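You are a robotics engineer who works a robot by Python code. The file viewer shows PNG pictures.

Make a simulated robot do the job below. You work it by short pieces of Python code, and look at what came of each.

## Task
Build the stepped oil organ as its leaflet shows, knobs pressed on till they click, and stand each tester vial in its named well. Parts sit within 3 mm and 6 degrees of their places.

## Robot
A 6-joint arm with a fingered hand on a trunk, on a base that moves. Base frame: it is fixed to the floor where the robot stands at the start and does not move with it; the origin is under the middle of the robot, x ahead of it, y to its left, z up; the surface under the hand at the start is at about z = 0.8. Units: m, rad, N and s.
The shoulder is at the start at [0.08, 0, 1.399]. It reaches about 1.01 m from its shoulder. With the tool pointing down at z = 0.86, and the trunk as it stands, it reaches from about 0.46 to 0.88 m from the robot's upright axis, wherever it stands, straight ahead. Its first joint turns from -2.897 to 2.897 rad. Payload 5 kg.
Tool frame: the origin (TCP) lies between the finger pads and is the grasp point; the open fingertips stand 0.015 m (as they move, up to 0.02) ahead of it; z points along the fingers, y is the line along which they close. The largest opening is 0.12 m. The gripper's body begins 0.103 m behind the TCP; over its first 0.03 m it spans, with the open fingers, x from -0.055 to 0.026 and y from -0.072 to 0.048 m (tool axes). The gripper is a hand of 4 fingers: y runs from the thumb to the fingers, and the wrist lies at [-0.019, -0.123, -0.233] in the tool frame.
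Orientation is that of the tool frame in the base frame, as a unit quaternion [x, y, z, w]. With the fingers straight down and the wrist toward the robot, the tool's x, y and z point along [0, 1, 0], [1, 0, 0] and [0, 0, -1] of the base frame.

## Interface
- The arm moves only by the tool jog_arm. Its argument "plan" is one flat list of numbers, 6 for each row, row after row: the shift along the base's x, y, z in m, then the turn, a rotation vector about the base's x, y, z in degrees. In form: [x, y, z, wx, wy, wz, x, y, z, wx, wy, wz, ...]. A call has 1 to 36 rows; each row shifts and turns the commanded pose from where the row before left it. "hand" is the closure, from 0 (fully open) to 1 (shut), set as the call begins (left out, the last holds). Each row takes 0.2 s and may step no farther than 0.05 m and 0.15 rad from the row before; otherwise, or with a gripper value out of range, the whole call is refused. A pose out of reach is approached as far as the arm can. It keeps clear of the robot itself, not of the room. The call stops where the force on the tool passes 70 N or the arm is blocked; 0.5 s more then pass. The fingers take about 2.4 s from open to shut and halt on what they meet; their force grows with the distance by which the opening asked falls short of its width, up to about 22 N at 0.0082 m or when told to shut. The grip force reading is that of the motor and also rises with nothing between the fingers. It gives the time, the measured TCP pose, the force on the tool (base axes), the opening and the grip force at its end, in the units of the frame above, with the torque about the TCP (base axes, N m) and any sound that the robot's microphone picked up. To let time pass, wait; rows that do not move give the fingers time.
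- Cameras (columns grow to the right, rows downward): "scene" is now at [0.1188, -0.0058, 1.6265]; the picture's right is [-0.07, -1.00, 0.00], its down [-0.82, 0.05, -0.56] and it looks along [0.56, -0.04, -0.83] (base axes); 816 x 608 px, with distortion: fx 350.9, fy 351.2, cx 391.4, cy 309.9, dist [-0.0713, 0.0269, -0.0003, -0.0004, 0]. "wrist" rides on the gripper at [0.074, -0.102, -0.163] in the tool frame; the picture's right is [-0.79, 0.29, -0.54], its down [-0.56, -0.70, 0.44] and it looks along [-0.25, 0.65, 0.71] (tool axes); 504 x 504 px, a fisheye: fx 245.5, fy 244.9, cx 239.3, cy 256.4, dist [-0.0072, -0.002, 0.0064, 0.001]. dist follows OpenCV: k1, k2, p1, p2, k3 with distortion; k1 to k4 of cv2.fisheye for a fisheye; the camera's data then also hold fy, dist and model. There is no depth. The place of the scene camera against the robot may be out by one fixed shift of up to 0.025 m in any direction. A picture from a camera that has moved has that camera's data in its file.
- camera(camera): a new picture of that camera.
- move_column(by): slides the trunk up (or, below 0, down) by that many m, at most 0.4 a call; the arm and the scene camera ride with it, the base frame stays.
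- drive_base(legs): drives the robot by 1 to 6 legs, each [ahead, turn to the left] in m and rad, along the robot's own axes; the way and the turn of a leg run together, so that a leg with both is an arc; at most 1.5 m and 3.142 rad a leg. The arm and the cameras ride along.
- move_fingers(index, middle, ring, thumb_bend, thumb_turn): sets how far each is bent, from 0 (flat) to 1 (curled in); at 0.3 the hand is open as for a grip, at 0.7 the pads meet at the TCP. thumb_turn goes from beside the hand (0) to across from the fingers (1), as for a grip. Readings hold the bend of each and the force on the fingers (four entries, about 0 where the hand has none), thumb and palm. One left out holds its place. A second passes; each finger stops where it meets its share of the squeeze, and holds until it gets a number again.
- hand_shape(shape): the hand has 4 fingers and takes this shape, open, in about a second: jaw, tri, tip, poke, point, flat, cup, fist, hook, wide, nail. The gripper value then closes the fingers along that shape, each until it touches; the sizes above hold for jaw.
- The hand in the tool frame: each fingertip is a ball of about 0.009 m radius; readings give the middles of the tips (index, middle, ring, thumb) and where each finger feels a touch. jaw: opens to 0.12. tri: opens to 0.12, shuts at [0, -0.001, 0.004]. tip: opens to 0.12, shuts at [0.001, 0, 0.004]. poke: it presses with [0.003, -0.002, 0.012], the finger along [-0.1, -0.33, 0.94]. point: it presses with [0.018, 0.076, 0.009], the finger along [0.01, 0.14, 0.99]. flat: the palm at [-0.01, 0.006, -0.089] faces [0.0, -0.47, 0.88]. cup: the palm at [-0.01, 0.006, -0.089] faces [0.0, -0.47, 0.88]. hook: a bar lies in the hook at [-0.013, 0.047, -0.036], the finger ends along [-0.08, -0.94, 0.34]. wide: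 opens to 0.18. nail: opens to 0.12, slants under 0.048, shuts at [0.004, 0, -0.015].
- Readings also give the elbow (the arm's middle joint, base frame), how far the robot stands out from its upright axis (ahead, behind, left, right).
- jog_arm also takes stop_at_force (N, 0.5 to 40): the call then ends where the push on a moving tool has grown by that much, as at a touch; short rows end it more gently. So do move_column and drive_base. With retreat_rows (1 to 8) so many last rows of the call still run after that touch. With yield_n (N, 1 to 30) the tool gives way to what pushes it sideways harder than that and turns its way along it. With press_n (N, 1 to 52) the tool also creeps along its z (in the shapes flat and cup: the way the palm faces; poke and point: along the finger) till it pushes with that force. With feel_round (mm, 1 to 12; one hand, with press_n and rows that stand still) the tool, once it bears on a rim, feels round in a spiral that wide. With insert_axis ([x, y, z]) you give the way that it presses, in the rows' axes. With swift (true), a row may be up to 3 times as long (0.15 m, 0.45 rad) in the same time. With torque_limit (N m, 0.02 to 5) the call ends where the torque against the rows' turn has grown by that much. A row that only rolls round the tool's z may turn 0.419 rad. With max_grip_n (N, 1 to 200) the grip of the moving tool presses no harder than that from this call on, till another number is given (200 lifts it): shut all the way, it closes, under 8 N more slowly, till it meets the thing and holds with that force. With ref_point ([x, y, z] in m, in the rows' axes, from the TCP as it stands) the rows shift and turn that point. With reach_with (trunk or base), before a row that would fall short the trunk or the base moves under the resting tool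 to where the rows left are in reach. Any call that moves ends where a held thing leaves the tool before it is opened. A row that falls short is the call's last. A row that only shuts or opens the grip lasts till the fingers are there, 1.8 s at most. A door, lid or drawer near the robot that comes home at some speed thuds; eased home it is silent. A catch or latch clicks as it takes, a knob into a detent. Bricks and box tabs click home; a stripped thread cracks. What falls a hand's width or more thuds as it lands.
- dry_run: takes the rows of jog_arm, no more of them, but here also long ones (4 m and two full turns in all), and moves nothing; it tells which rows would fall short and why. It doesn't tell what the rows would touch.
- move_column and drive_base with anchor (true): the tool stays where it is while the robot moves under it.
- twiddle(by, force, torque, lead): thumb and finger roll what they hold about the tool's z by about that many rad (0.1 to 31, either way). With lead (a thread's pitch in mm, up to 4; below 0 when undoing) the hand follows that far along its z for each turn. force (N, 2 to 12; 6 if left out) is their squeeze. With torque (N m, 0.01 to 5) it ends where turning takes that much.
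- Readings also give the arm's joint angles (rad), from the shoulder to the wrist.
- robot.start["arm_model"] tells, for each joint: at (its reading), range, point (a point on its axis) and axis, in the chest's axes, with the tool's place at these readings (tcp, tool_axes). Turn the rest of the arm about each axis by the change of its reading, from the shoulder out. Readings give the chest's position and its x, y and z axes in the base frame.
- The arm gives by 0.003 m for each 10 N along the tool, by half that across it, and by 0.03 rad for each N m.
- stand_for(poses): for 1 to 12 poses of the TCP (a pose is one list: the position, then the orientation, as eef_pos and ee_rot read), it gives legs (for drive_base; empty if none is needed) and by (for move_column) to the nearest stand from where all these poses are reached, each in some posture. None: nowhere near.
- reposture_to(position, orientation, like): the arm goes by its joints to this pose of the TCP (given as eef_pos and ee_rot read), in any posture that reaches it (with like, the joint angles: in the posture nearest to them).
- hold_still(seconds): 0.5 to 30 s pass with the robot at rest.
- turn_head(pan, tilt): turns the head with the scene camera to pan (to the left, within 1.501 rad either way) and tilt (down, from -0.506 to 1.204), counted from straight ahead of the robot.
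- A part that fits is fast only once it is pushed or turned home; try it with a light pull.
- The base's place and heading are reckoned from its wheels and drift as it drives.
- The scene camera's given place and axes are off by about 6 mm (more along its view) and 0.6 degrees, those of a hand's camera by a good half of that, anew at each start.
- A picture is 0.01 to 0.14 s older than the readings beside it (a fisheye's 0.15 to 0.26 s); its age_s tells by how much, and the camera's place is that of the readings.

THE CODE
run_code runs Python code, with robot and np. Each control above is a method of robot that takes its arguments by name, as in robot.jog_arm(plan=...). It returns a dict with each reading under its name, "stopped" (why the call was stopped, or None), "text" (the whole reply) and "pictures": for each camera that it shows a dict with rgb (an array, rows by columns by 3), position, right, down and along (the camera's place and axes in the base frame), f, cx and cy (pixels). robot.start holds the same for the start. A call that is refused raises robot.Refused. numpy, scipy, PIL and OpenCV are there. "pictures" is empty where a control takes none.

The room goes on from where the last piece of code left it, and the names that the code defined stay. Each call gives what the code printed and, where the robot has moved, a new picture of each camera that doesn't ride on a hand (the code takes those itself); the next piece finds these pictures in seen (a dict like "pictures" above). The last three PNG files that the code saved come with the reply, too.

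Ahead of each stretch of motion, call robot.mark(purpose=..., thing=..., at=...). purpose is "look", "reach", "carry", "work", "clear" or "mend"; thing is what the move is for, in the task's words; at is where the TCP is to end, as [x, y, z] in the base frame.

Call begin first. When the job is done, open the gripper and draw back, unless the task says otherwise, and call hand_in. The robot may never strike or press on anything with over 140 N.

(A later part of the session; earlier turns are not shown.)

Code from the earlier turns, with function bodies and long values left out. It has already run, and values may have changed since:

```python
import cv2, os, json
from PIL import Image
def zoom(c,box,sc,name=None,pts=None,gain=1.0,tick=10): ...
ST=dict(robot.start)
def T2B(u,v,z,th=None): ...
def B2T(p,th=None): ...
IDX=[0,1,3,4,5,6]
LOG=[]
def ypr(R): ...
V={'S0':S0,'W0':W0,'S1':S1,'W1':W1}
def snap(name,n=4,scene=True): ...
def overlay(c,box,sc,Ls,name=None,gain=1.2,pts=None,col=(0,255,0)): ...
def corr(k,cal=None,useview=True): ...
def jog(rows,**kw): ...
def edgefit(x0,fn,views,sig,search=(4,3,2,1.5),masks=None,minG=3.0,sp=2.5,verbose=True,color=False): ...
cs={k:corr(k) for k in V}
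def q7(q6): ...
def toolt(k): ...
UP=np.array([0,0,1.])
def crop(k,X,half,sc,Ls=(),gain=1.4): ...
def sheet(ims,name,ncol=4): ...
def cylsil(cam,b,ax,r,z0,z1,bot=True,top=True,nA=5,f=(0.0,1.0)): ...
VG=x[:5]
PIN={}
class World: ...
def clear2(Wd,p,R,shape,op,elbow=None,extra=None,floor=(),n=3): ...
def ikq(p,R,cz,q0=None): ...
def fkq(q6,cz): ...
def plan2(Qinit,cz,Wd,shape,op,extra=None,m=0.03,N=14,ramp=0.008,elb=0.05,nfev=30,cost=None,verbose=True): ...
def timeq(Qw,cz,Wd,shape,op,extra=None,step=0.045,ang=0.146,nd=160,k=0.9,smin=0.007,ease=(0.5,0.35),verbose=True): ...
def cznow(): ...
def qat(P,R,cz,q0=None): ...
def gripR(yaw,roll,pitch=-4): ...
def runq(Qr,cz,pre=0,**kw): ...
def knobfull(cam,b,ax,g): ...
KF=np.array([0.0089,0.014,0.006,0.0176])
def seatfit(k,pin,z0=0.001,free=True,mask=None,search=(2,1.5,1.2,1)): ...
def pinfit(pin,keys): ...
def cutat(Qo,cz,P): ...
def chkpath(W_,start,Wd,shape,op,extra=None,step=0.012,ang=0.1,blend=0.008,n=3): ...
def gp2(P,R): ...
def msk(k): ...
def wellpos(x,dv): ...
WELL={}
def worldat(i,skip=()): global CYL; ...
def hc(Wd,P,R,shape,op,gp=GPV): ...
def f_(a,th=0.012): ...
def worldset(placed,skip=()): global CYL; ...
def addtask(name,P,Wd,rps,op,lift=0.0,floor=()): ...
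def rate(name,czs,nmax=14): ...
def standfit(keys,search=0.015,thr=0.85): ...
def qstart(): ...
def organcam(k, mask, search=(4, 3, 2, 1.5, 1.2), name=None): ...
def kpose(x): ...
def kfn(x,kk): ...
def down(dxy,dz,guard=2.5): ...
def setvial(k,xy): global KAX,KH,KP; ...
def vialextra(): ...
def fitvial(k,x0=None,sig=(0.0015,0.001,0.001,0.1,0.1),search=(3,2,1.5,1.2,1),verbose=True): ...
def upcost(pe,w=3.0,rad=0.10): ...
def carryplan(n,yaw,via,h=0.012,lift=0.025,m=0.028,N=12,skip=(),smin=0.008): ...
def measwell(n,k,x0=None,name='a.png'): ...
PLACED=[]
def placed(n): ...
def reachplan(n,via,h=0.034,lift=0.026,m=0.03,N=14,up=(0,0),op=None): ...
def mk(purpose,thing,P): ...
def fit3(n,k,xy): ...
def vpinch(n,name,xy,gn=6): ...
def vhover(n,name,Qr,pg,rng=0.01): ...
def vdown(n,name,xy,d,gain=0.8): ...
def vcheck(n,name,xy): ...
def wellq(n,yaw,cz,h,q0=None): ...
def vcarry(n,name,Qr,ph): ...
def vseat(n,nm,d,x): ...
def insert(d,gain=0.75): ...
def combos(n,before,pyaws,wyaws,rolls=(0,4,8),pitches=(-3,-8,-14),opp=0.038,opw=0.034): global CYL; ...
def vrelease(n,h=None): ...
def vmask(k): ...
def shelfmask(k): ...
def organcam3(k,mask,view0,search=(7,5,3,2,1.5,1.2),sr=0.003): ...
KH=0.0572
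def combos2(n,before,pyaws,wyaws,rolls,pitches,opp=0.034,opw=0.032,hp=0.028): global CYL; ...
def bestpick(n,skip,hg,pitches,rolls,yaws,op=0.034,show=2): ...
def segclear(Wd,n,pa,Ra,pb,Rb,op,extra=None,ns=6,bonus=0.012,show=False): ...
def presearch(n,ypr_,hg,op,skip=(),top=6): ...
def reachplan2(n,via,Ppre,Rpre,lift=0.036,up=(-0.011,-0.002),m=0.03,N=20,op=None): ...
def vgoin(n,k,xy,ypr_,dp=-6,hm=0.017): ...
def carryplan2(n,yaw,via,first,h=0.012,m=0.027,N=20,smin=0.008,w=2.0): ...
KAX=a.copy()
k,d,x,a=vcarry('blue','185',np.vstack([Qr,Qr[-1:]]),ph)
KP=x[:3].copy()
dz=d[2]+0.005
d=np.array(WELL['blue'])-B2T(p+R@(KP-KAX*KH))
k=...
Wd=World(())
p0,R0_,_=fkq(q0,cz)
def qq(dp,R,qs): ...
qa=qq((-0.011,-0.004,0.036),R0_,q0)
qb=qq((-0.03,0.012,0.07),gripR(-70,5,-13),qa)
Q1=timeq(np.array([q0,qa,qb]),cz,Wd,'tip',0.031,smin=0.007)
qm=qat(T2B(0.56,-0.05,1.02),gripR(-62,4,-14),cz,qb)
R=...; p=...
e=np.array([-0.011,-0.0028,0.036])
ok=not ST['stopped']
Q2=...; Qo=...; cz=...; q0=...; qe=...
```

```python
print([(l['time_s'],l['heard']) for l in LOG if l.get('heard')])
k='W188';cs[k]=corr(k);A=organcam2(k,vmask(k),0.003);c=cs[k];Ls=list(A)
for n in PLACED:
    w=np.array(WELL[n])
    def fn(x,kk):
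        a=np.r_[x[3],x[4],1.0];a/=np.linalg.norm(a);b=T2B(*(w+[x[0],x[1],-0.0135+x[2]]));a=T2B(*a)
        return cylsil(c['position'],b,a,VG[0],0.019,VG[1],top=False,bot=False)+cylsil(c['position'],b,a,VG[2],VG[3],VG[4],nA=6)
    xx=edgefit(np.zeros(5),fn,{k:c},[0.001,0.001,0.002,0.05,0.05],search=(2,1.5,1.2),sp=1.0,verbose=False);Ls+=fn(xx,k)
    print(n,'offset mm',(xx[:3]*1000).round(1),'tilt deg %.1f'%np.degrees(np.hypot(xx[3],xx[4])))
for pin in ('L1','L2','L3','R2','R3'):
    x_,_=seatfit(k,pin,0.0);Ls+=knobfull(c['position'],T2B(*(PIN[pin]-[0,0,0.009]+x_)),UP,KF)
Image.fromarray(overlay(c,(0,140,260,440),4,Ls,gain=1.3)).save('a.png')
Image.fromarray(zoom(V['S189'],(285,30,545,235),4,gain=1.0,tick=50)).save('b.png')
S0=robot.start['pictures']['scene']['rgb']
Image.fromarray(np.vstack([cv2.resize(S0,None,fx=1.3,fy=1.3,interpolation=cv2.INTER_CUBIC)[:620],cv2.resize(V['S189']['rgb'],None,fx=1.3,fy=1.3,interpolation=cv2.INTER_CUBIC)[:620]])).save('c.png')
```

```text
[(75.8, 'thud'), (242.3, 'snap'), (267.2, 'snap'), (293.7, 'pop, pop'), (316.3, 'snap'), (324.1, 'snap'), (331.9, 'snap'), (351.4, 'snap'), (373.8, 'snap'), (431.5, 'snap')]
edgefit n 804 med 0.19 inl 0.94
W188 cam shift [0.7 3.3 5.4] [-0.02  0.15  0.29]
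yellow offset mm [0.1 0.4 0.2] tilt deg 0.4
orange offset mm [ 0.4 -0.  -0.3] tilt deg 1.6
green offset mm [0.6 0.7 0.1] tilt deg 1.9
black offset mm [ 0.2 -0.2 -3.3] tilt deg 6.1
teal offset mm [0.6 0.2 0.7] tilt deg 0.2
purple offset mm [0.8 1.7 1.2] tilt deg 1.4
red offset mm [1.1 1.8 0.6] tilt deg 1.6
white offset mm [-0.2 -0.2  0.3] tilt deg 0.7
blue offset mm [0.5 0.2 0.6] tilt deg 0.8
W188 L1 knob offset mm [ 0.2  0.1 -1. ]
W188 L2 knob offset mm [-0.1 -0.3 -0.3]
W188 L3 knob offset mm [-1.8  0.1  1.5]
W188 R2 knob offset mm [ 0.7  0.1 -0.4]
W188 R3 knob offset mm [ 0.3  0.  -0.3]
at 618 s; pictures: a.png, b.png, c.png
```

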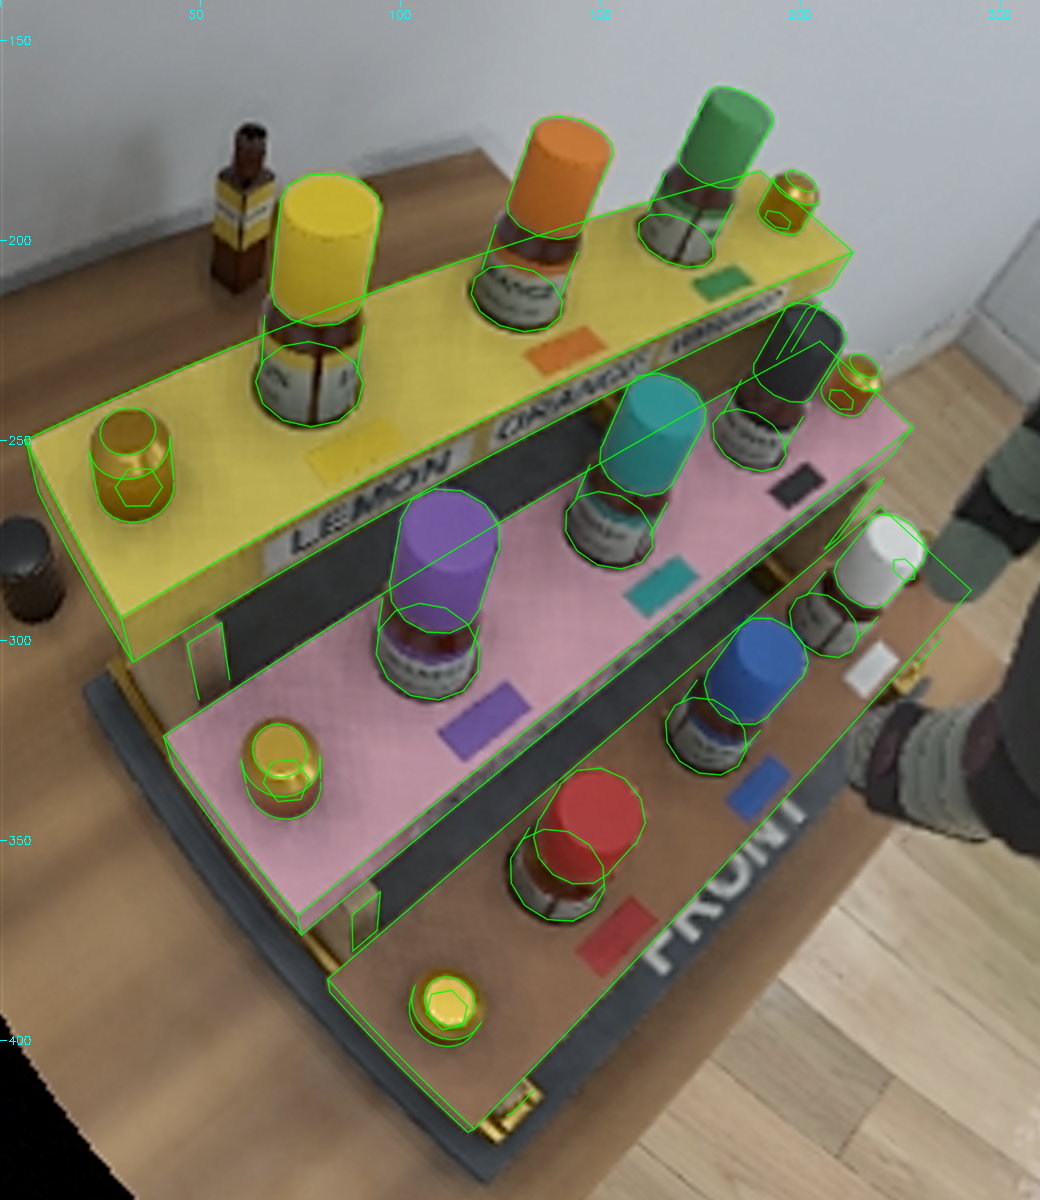

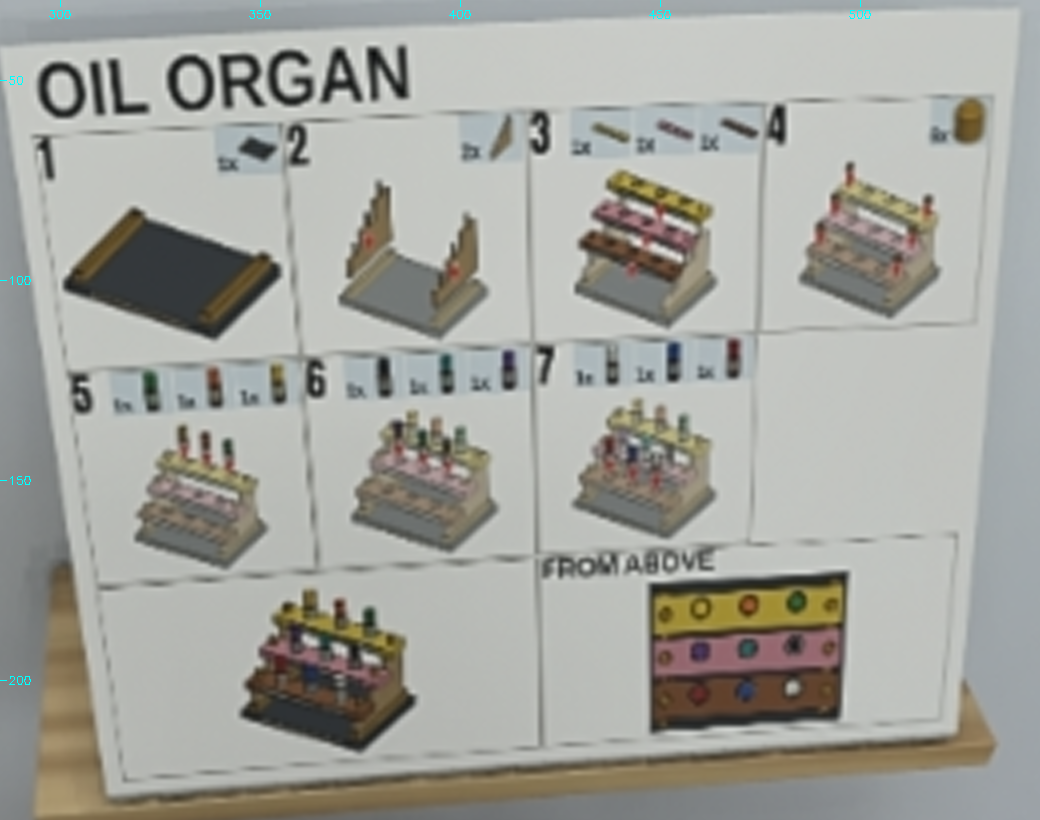

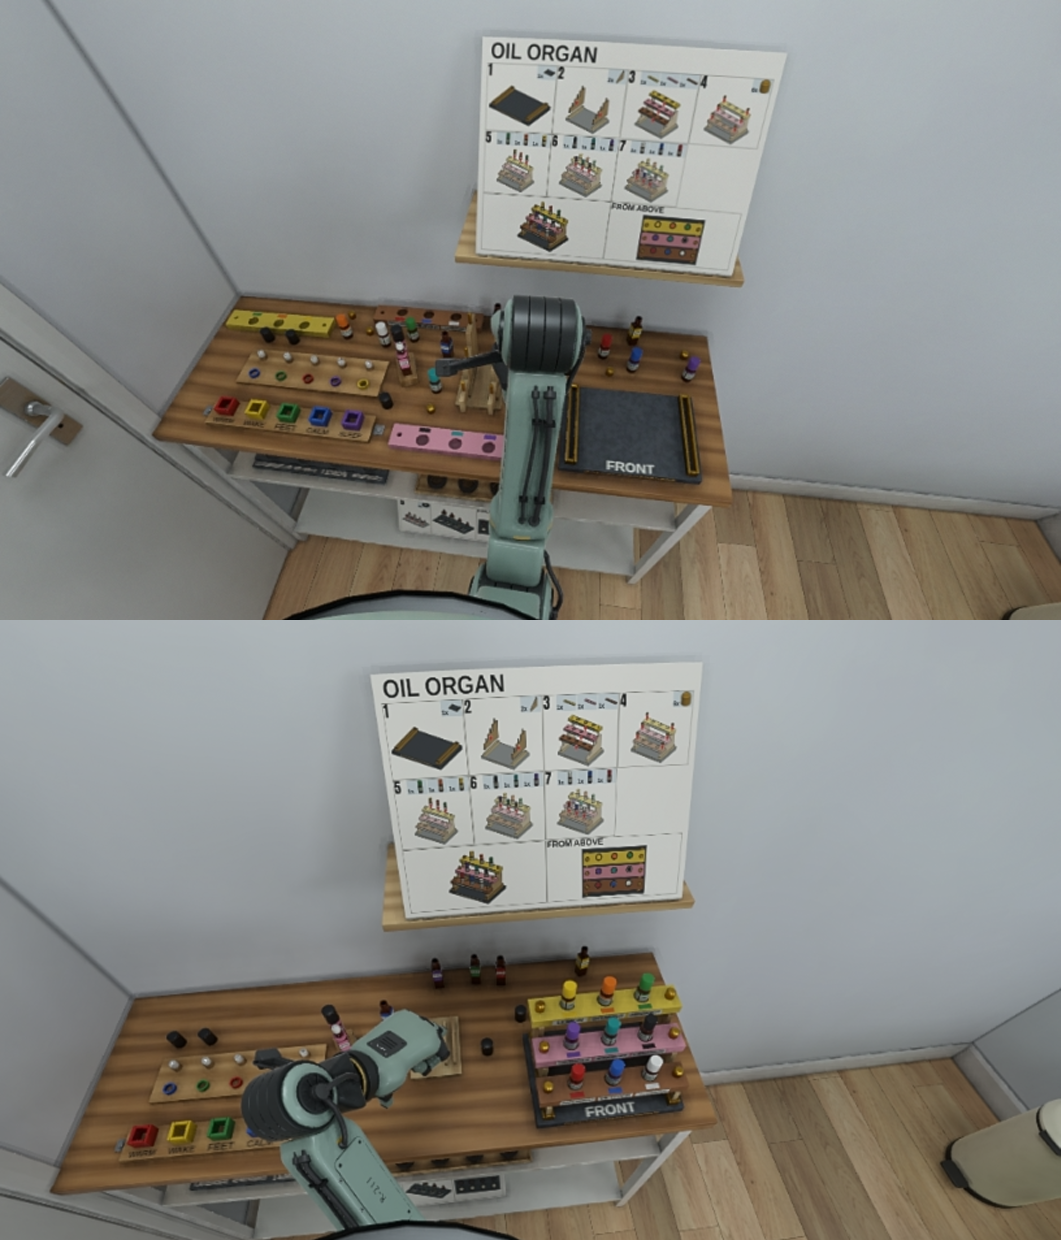

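```python
def multivial(n,keys):
    w=np.array(WELL[n]);views={kk:cs[kk] for kk in keys}
    def fn(x,kk):
        c=views[kk];a=np.r_[x[3],x[4],1.0];a/=np.linalg.norm(a);b=T2B(*(w+[x[0],x[1],-0.0135+x[2]]));a=T2B(*a)
        return cylsil(c['position'],b,a,VG[0],0.019,VG[1],top=False,bot=False)+cylsil(c['position'],b,a,VG[2],VG[3],VG[4],nA=6)
    xx=edgefit(np.zeros(5),fn,views,[0.001,0.001,0.002,0.05,0.05],search=(2,1.5,1.2),sp=1.0,verbose=True)
    print(n,'offset mm',(xx[:3]*1000).round(1),'tilt deg %.1f'%np.degrees(np.hypot(xx[3],xx[4])))
    return [crop(kk,T2B(*(w+[0,0,0.025])),45,5,fn(xx,kk),gain=1.7) for kk in keys]
ims=multivial('black',['W179','W181','W185','W188']);sheet(ims,'a.png',4)
def multiknob(pin,keys):
    P=PIN[pin]-[0,0,0.009];views={kk:cs[kk] for kk in keys}
    fn=lambda x,kk:knobfull(views[kk]['position'],T2B(*(P+x)),UP,KF)
    xx=edgefit(np.zeros(3),fn,views,[0.001,0.001,0.004],search=(2,1.5,1.2,1),sp=1.0,verbose=False);print(pin,'offset mm',(xx*1000).round(1))
    return [crop(kk,T2B(*(P+[0,0,0.009])),28,7,fn(xx,kk),gain=1.5) for kk in keys[:2]]
ims=[]
for pin,keys in (('L3',['W138','W170b','W143','W169','W188']),('L2',['W175b','W170b','W174','W188']),('L1',['W156','W175b','W174','W188']),('R3',['W166','W139','W188']),('R2',['W166','W139','W188']),('R1',['W153','W154','W155'])):
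    if 'W156' in keys: organcam2('W156',vmask('W156'),0.002)
    ims+=multiknob(pin,keys)
sheet(ims,'b.png',4)
```

```text
edgefit n 443 med 0.23 inl 0.83
black offset mm [0.6 0.  0.7] tilt deg 0.8
L3 offset mm [-1.5  0.3  1.4]
L2 offset mm [-0.4 -0.2  0.8]
edgefit n 196 med 0.17 inl 0.91
W156 cam shift [2.9 0.2 0.1] [ 0.    0.51 -0.05]
L1 offset mm [0.2 0.2 0.8]
R3 offset mm [-0.4  0.  -0. ]
R2 offset mm [ 0.2 -0.1 -0.3]
R1 offset mm [-0.3 -0.  -1.8]
at 618 s; pictures: a.png, b.png
```

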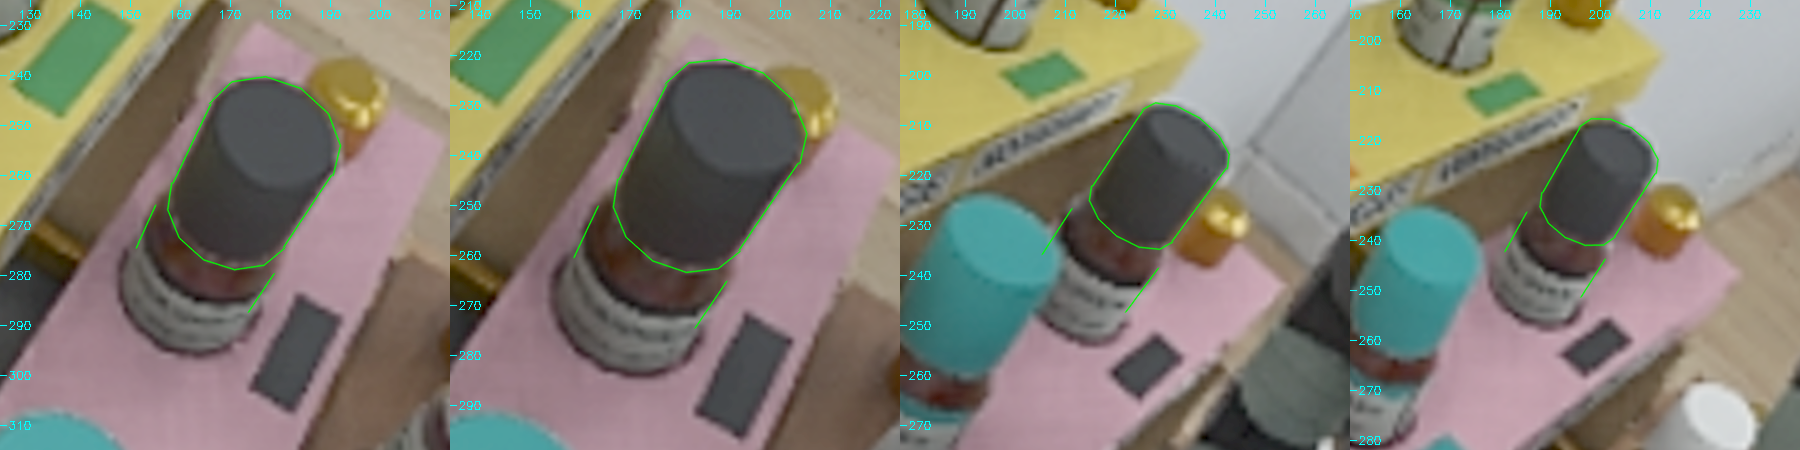

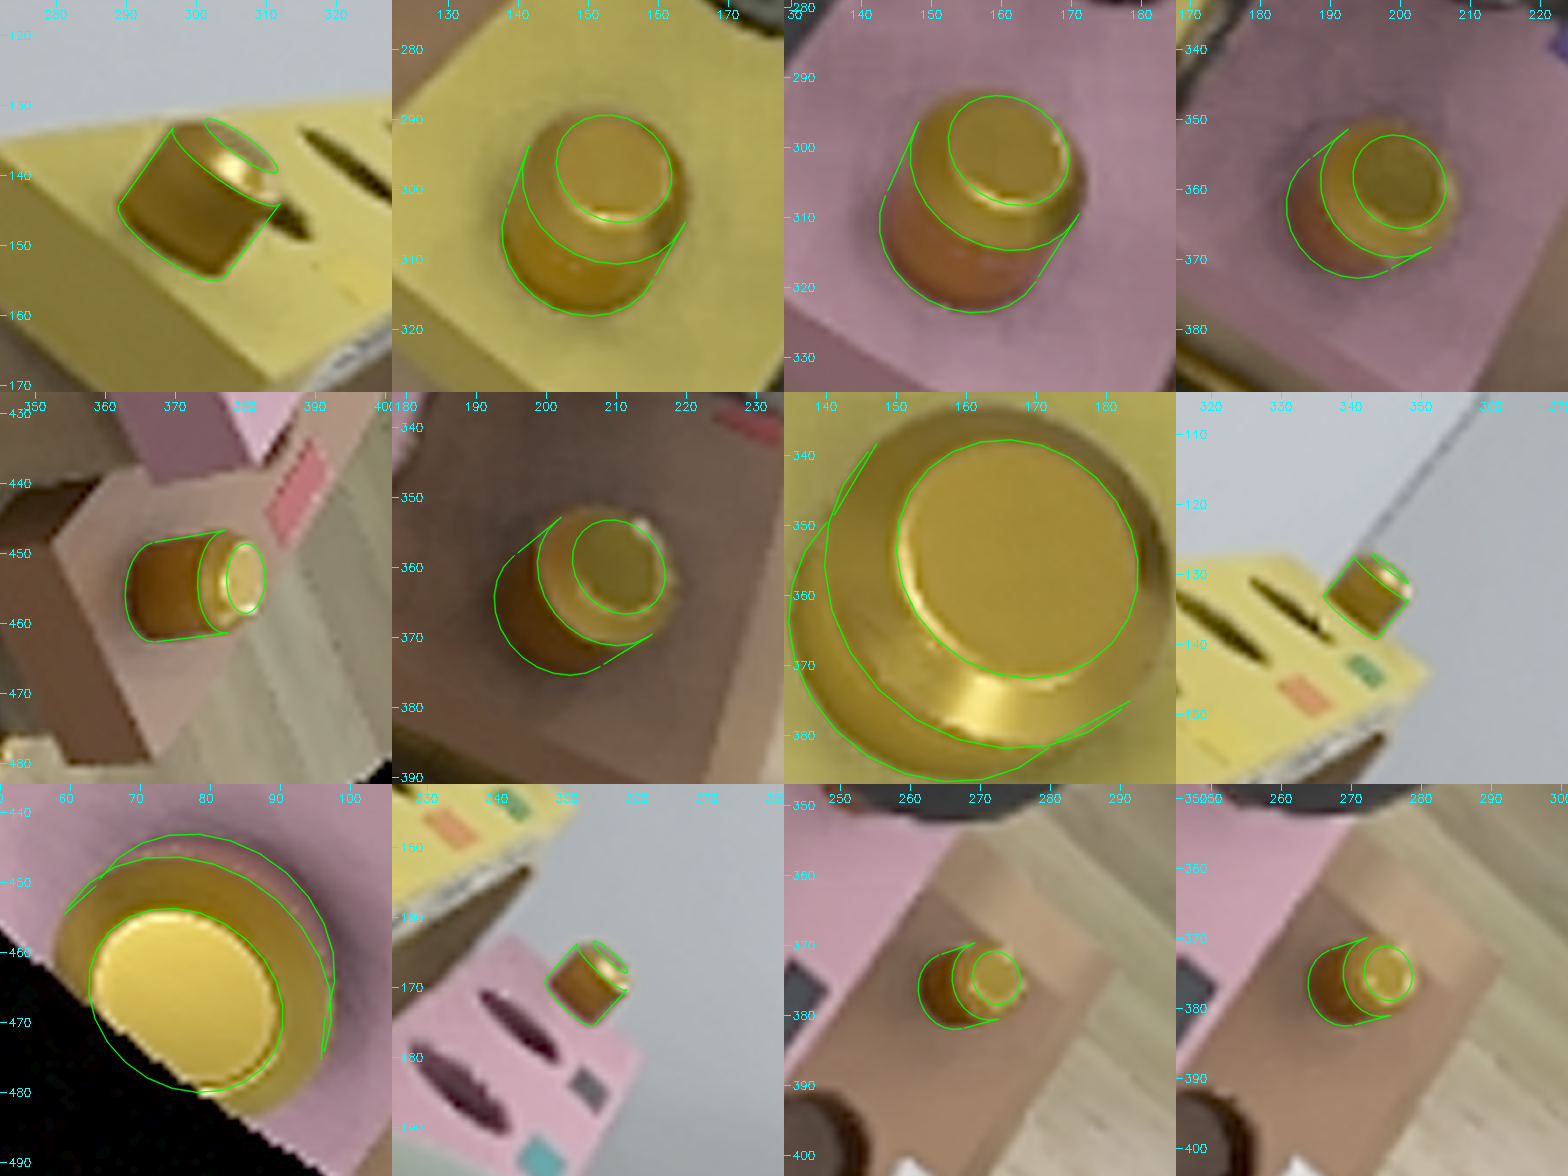

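Request:
hand_in()

```text
Handed in.
```

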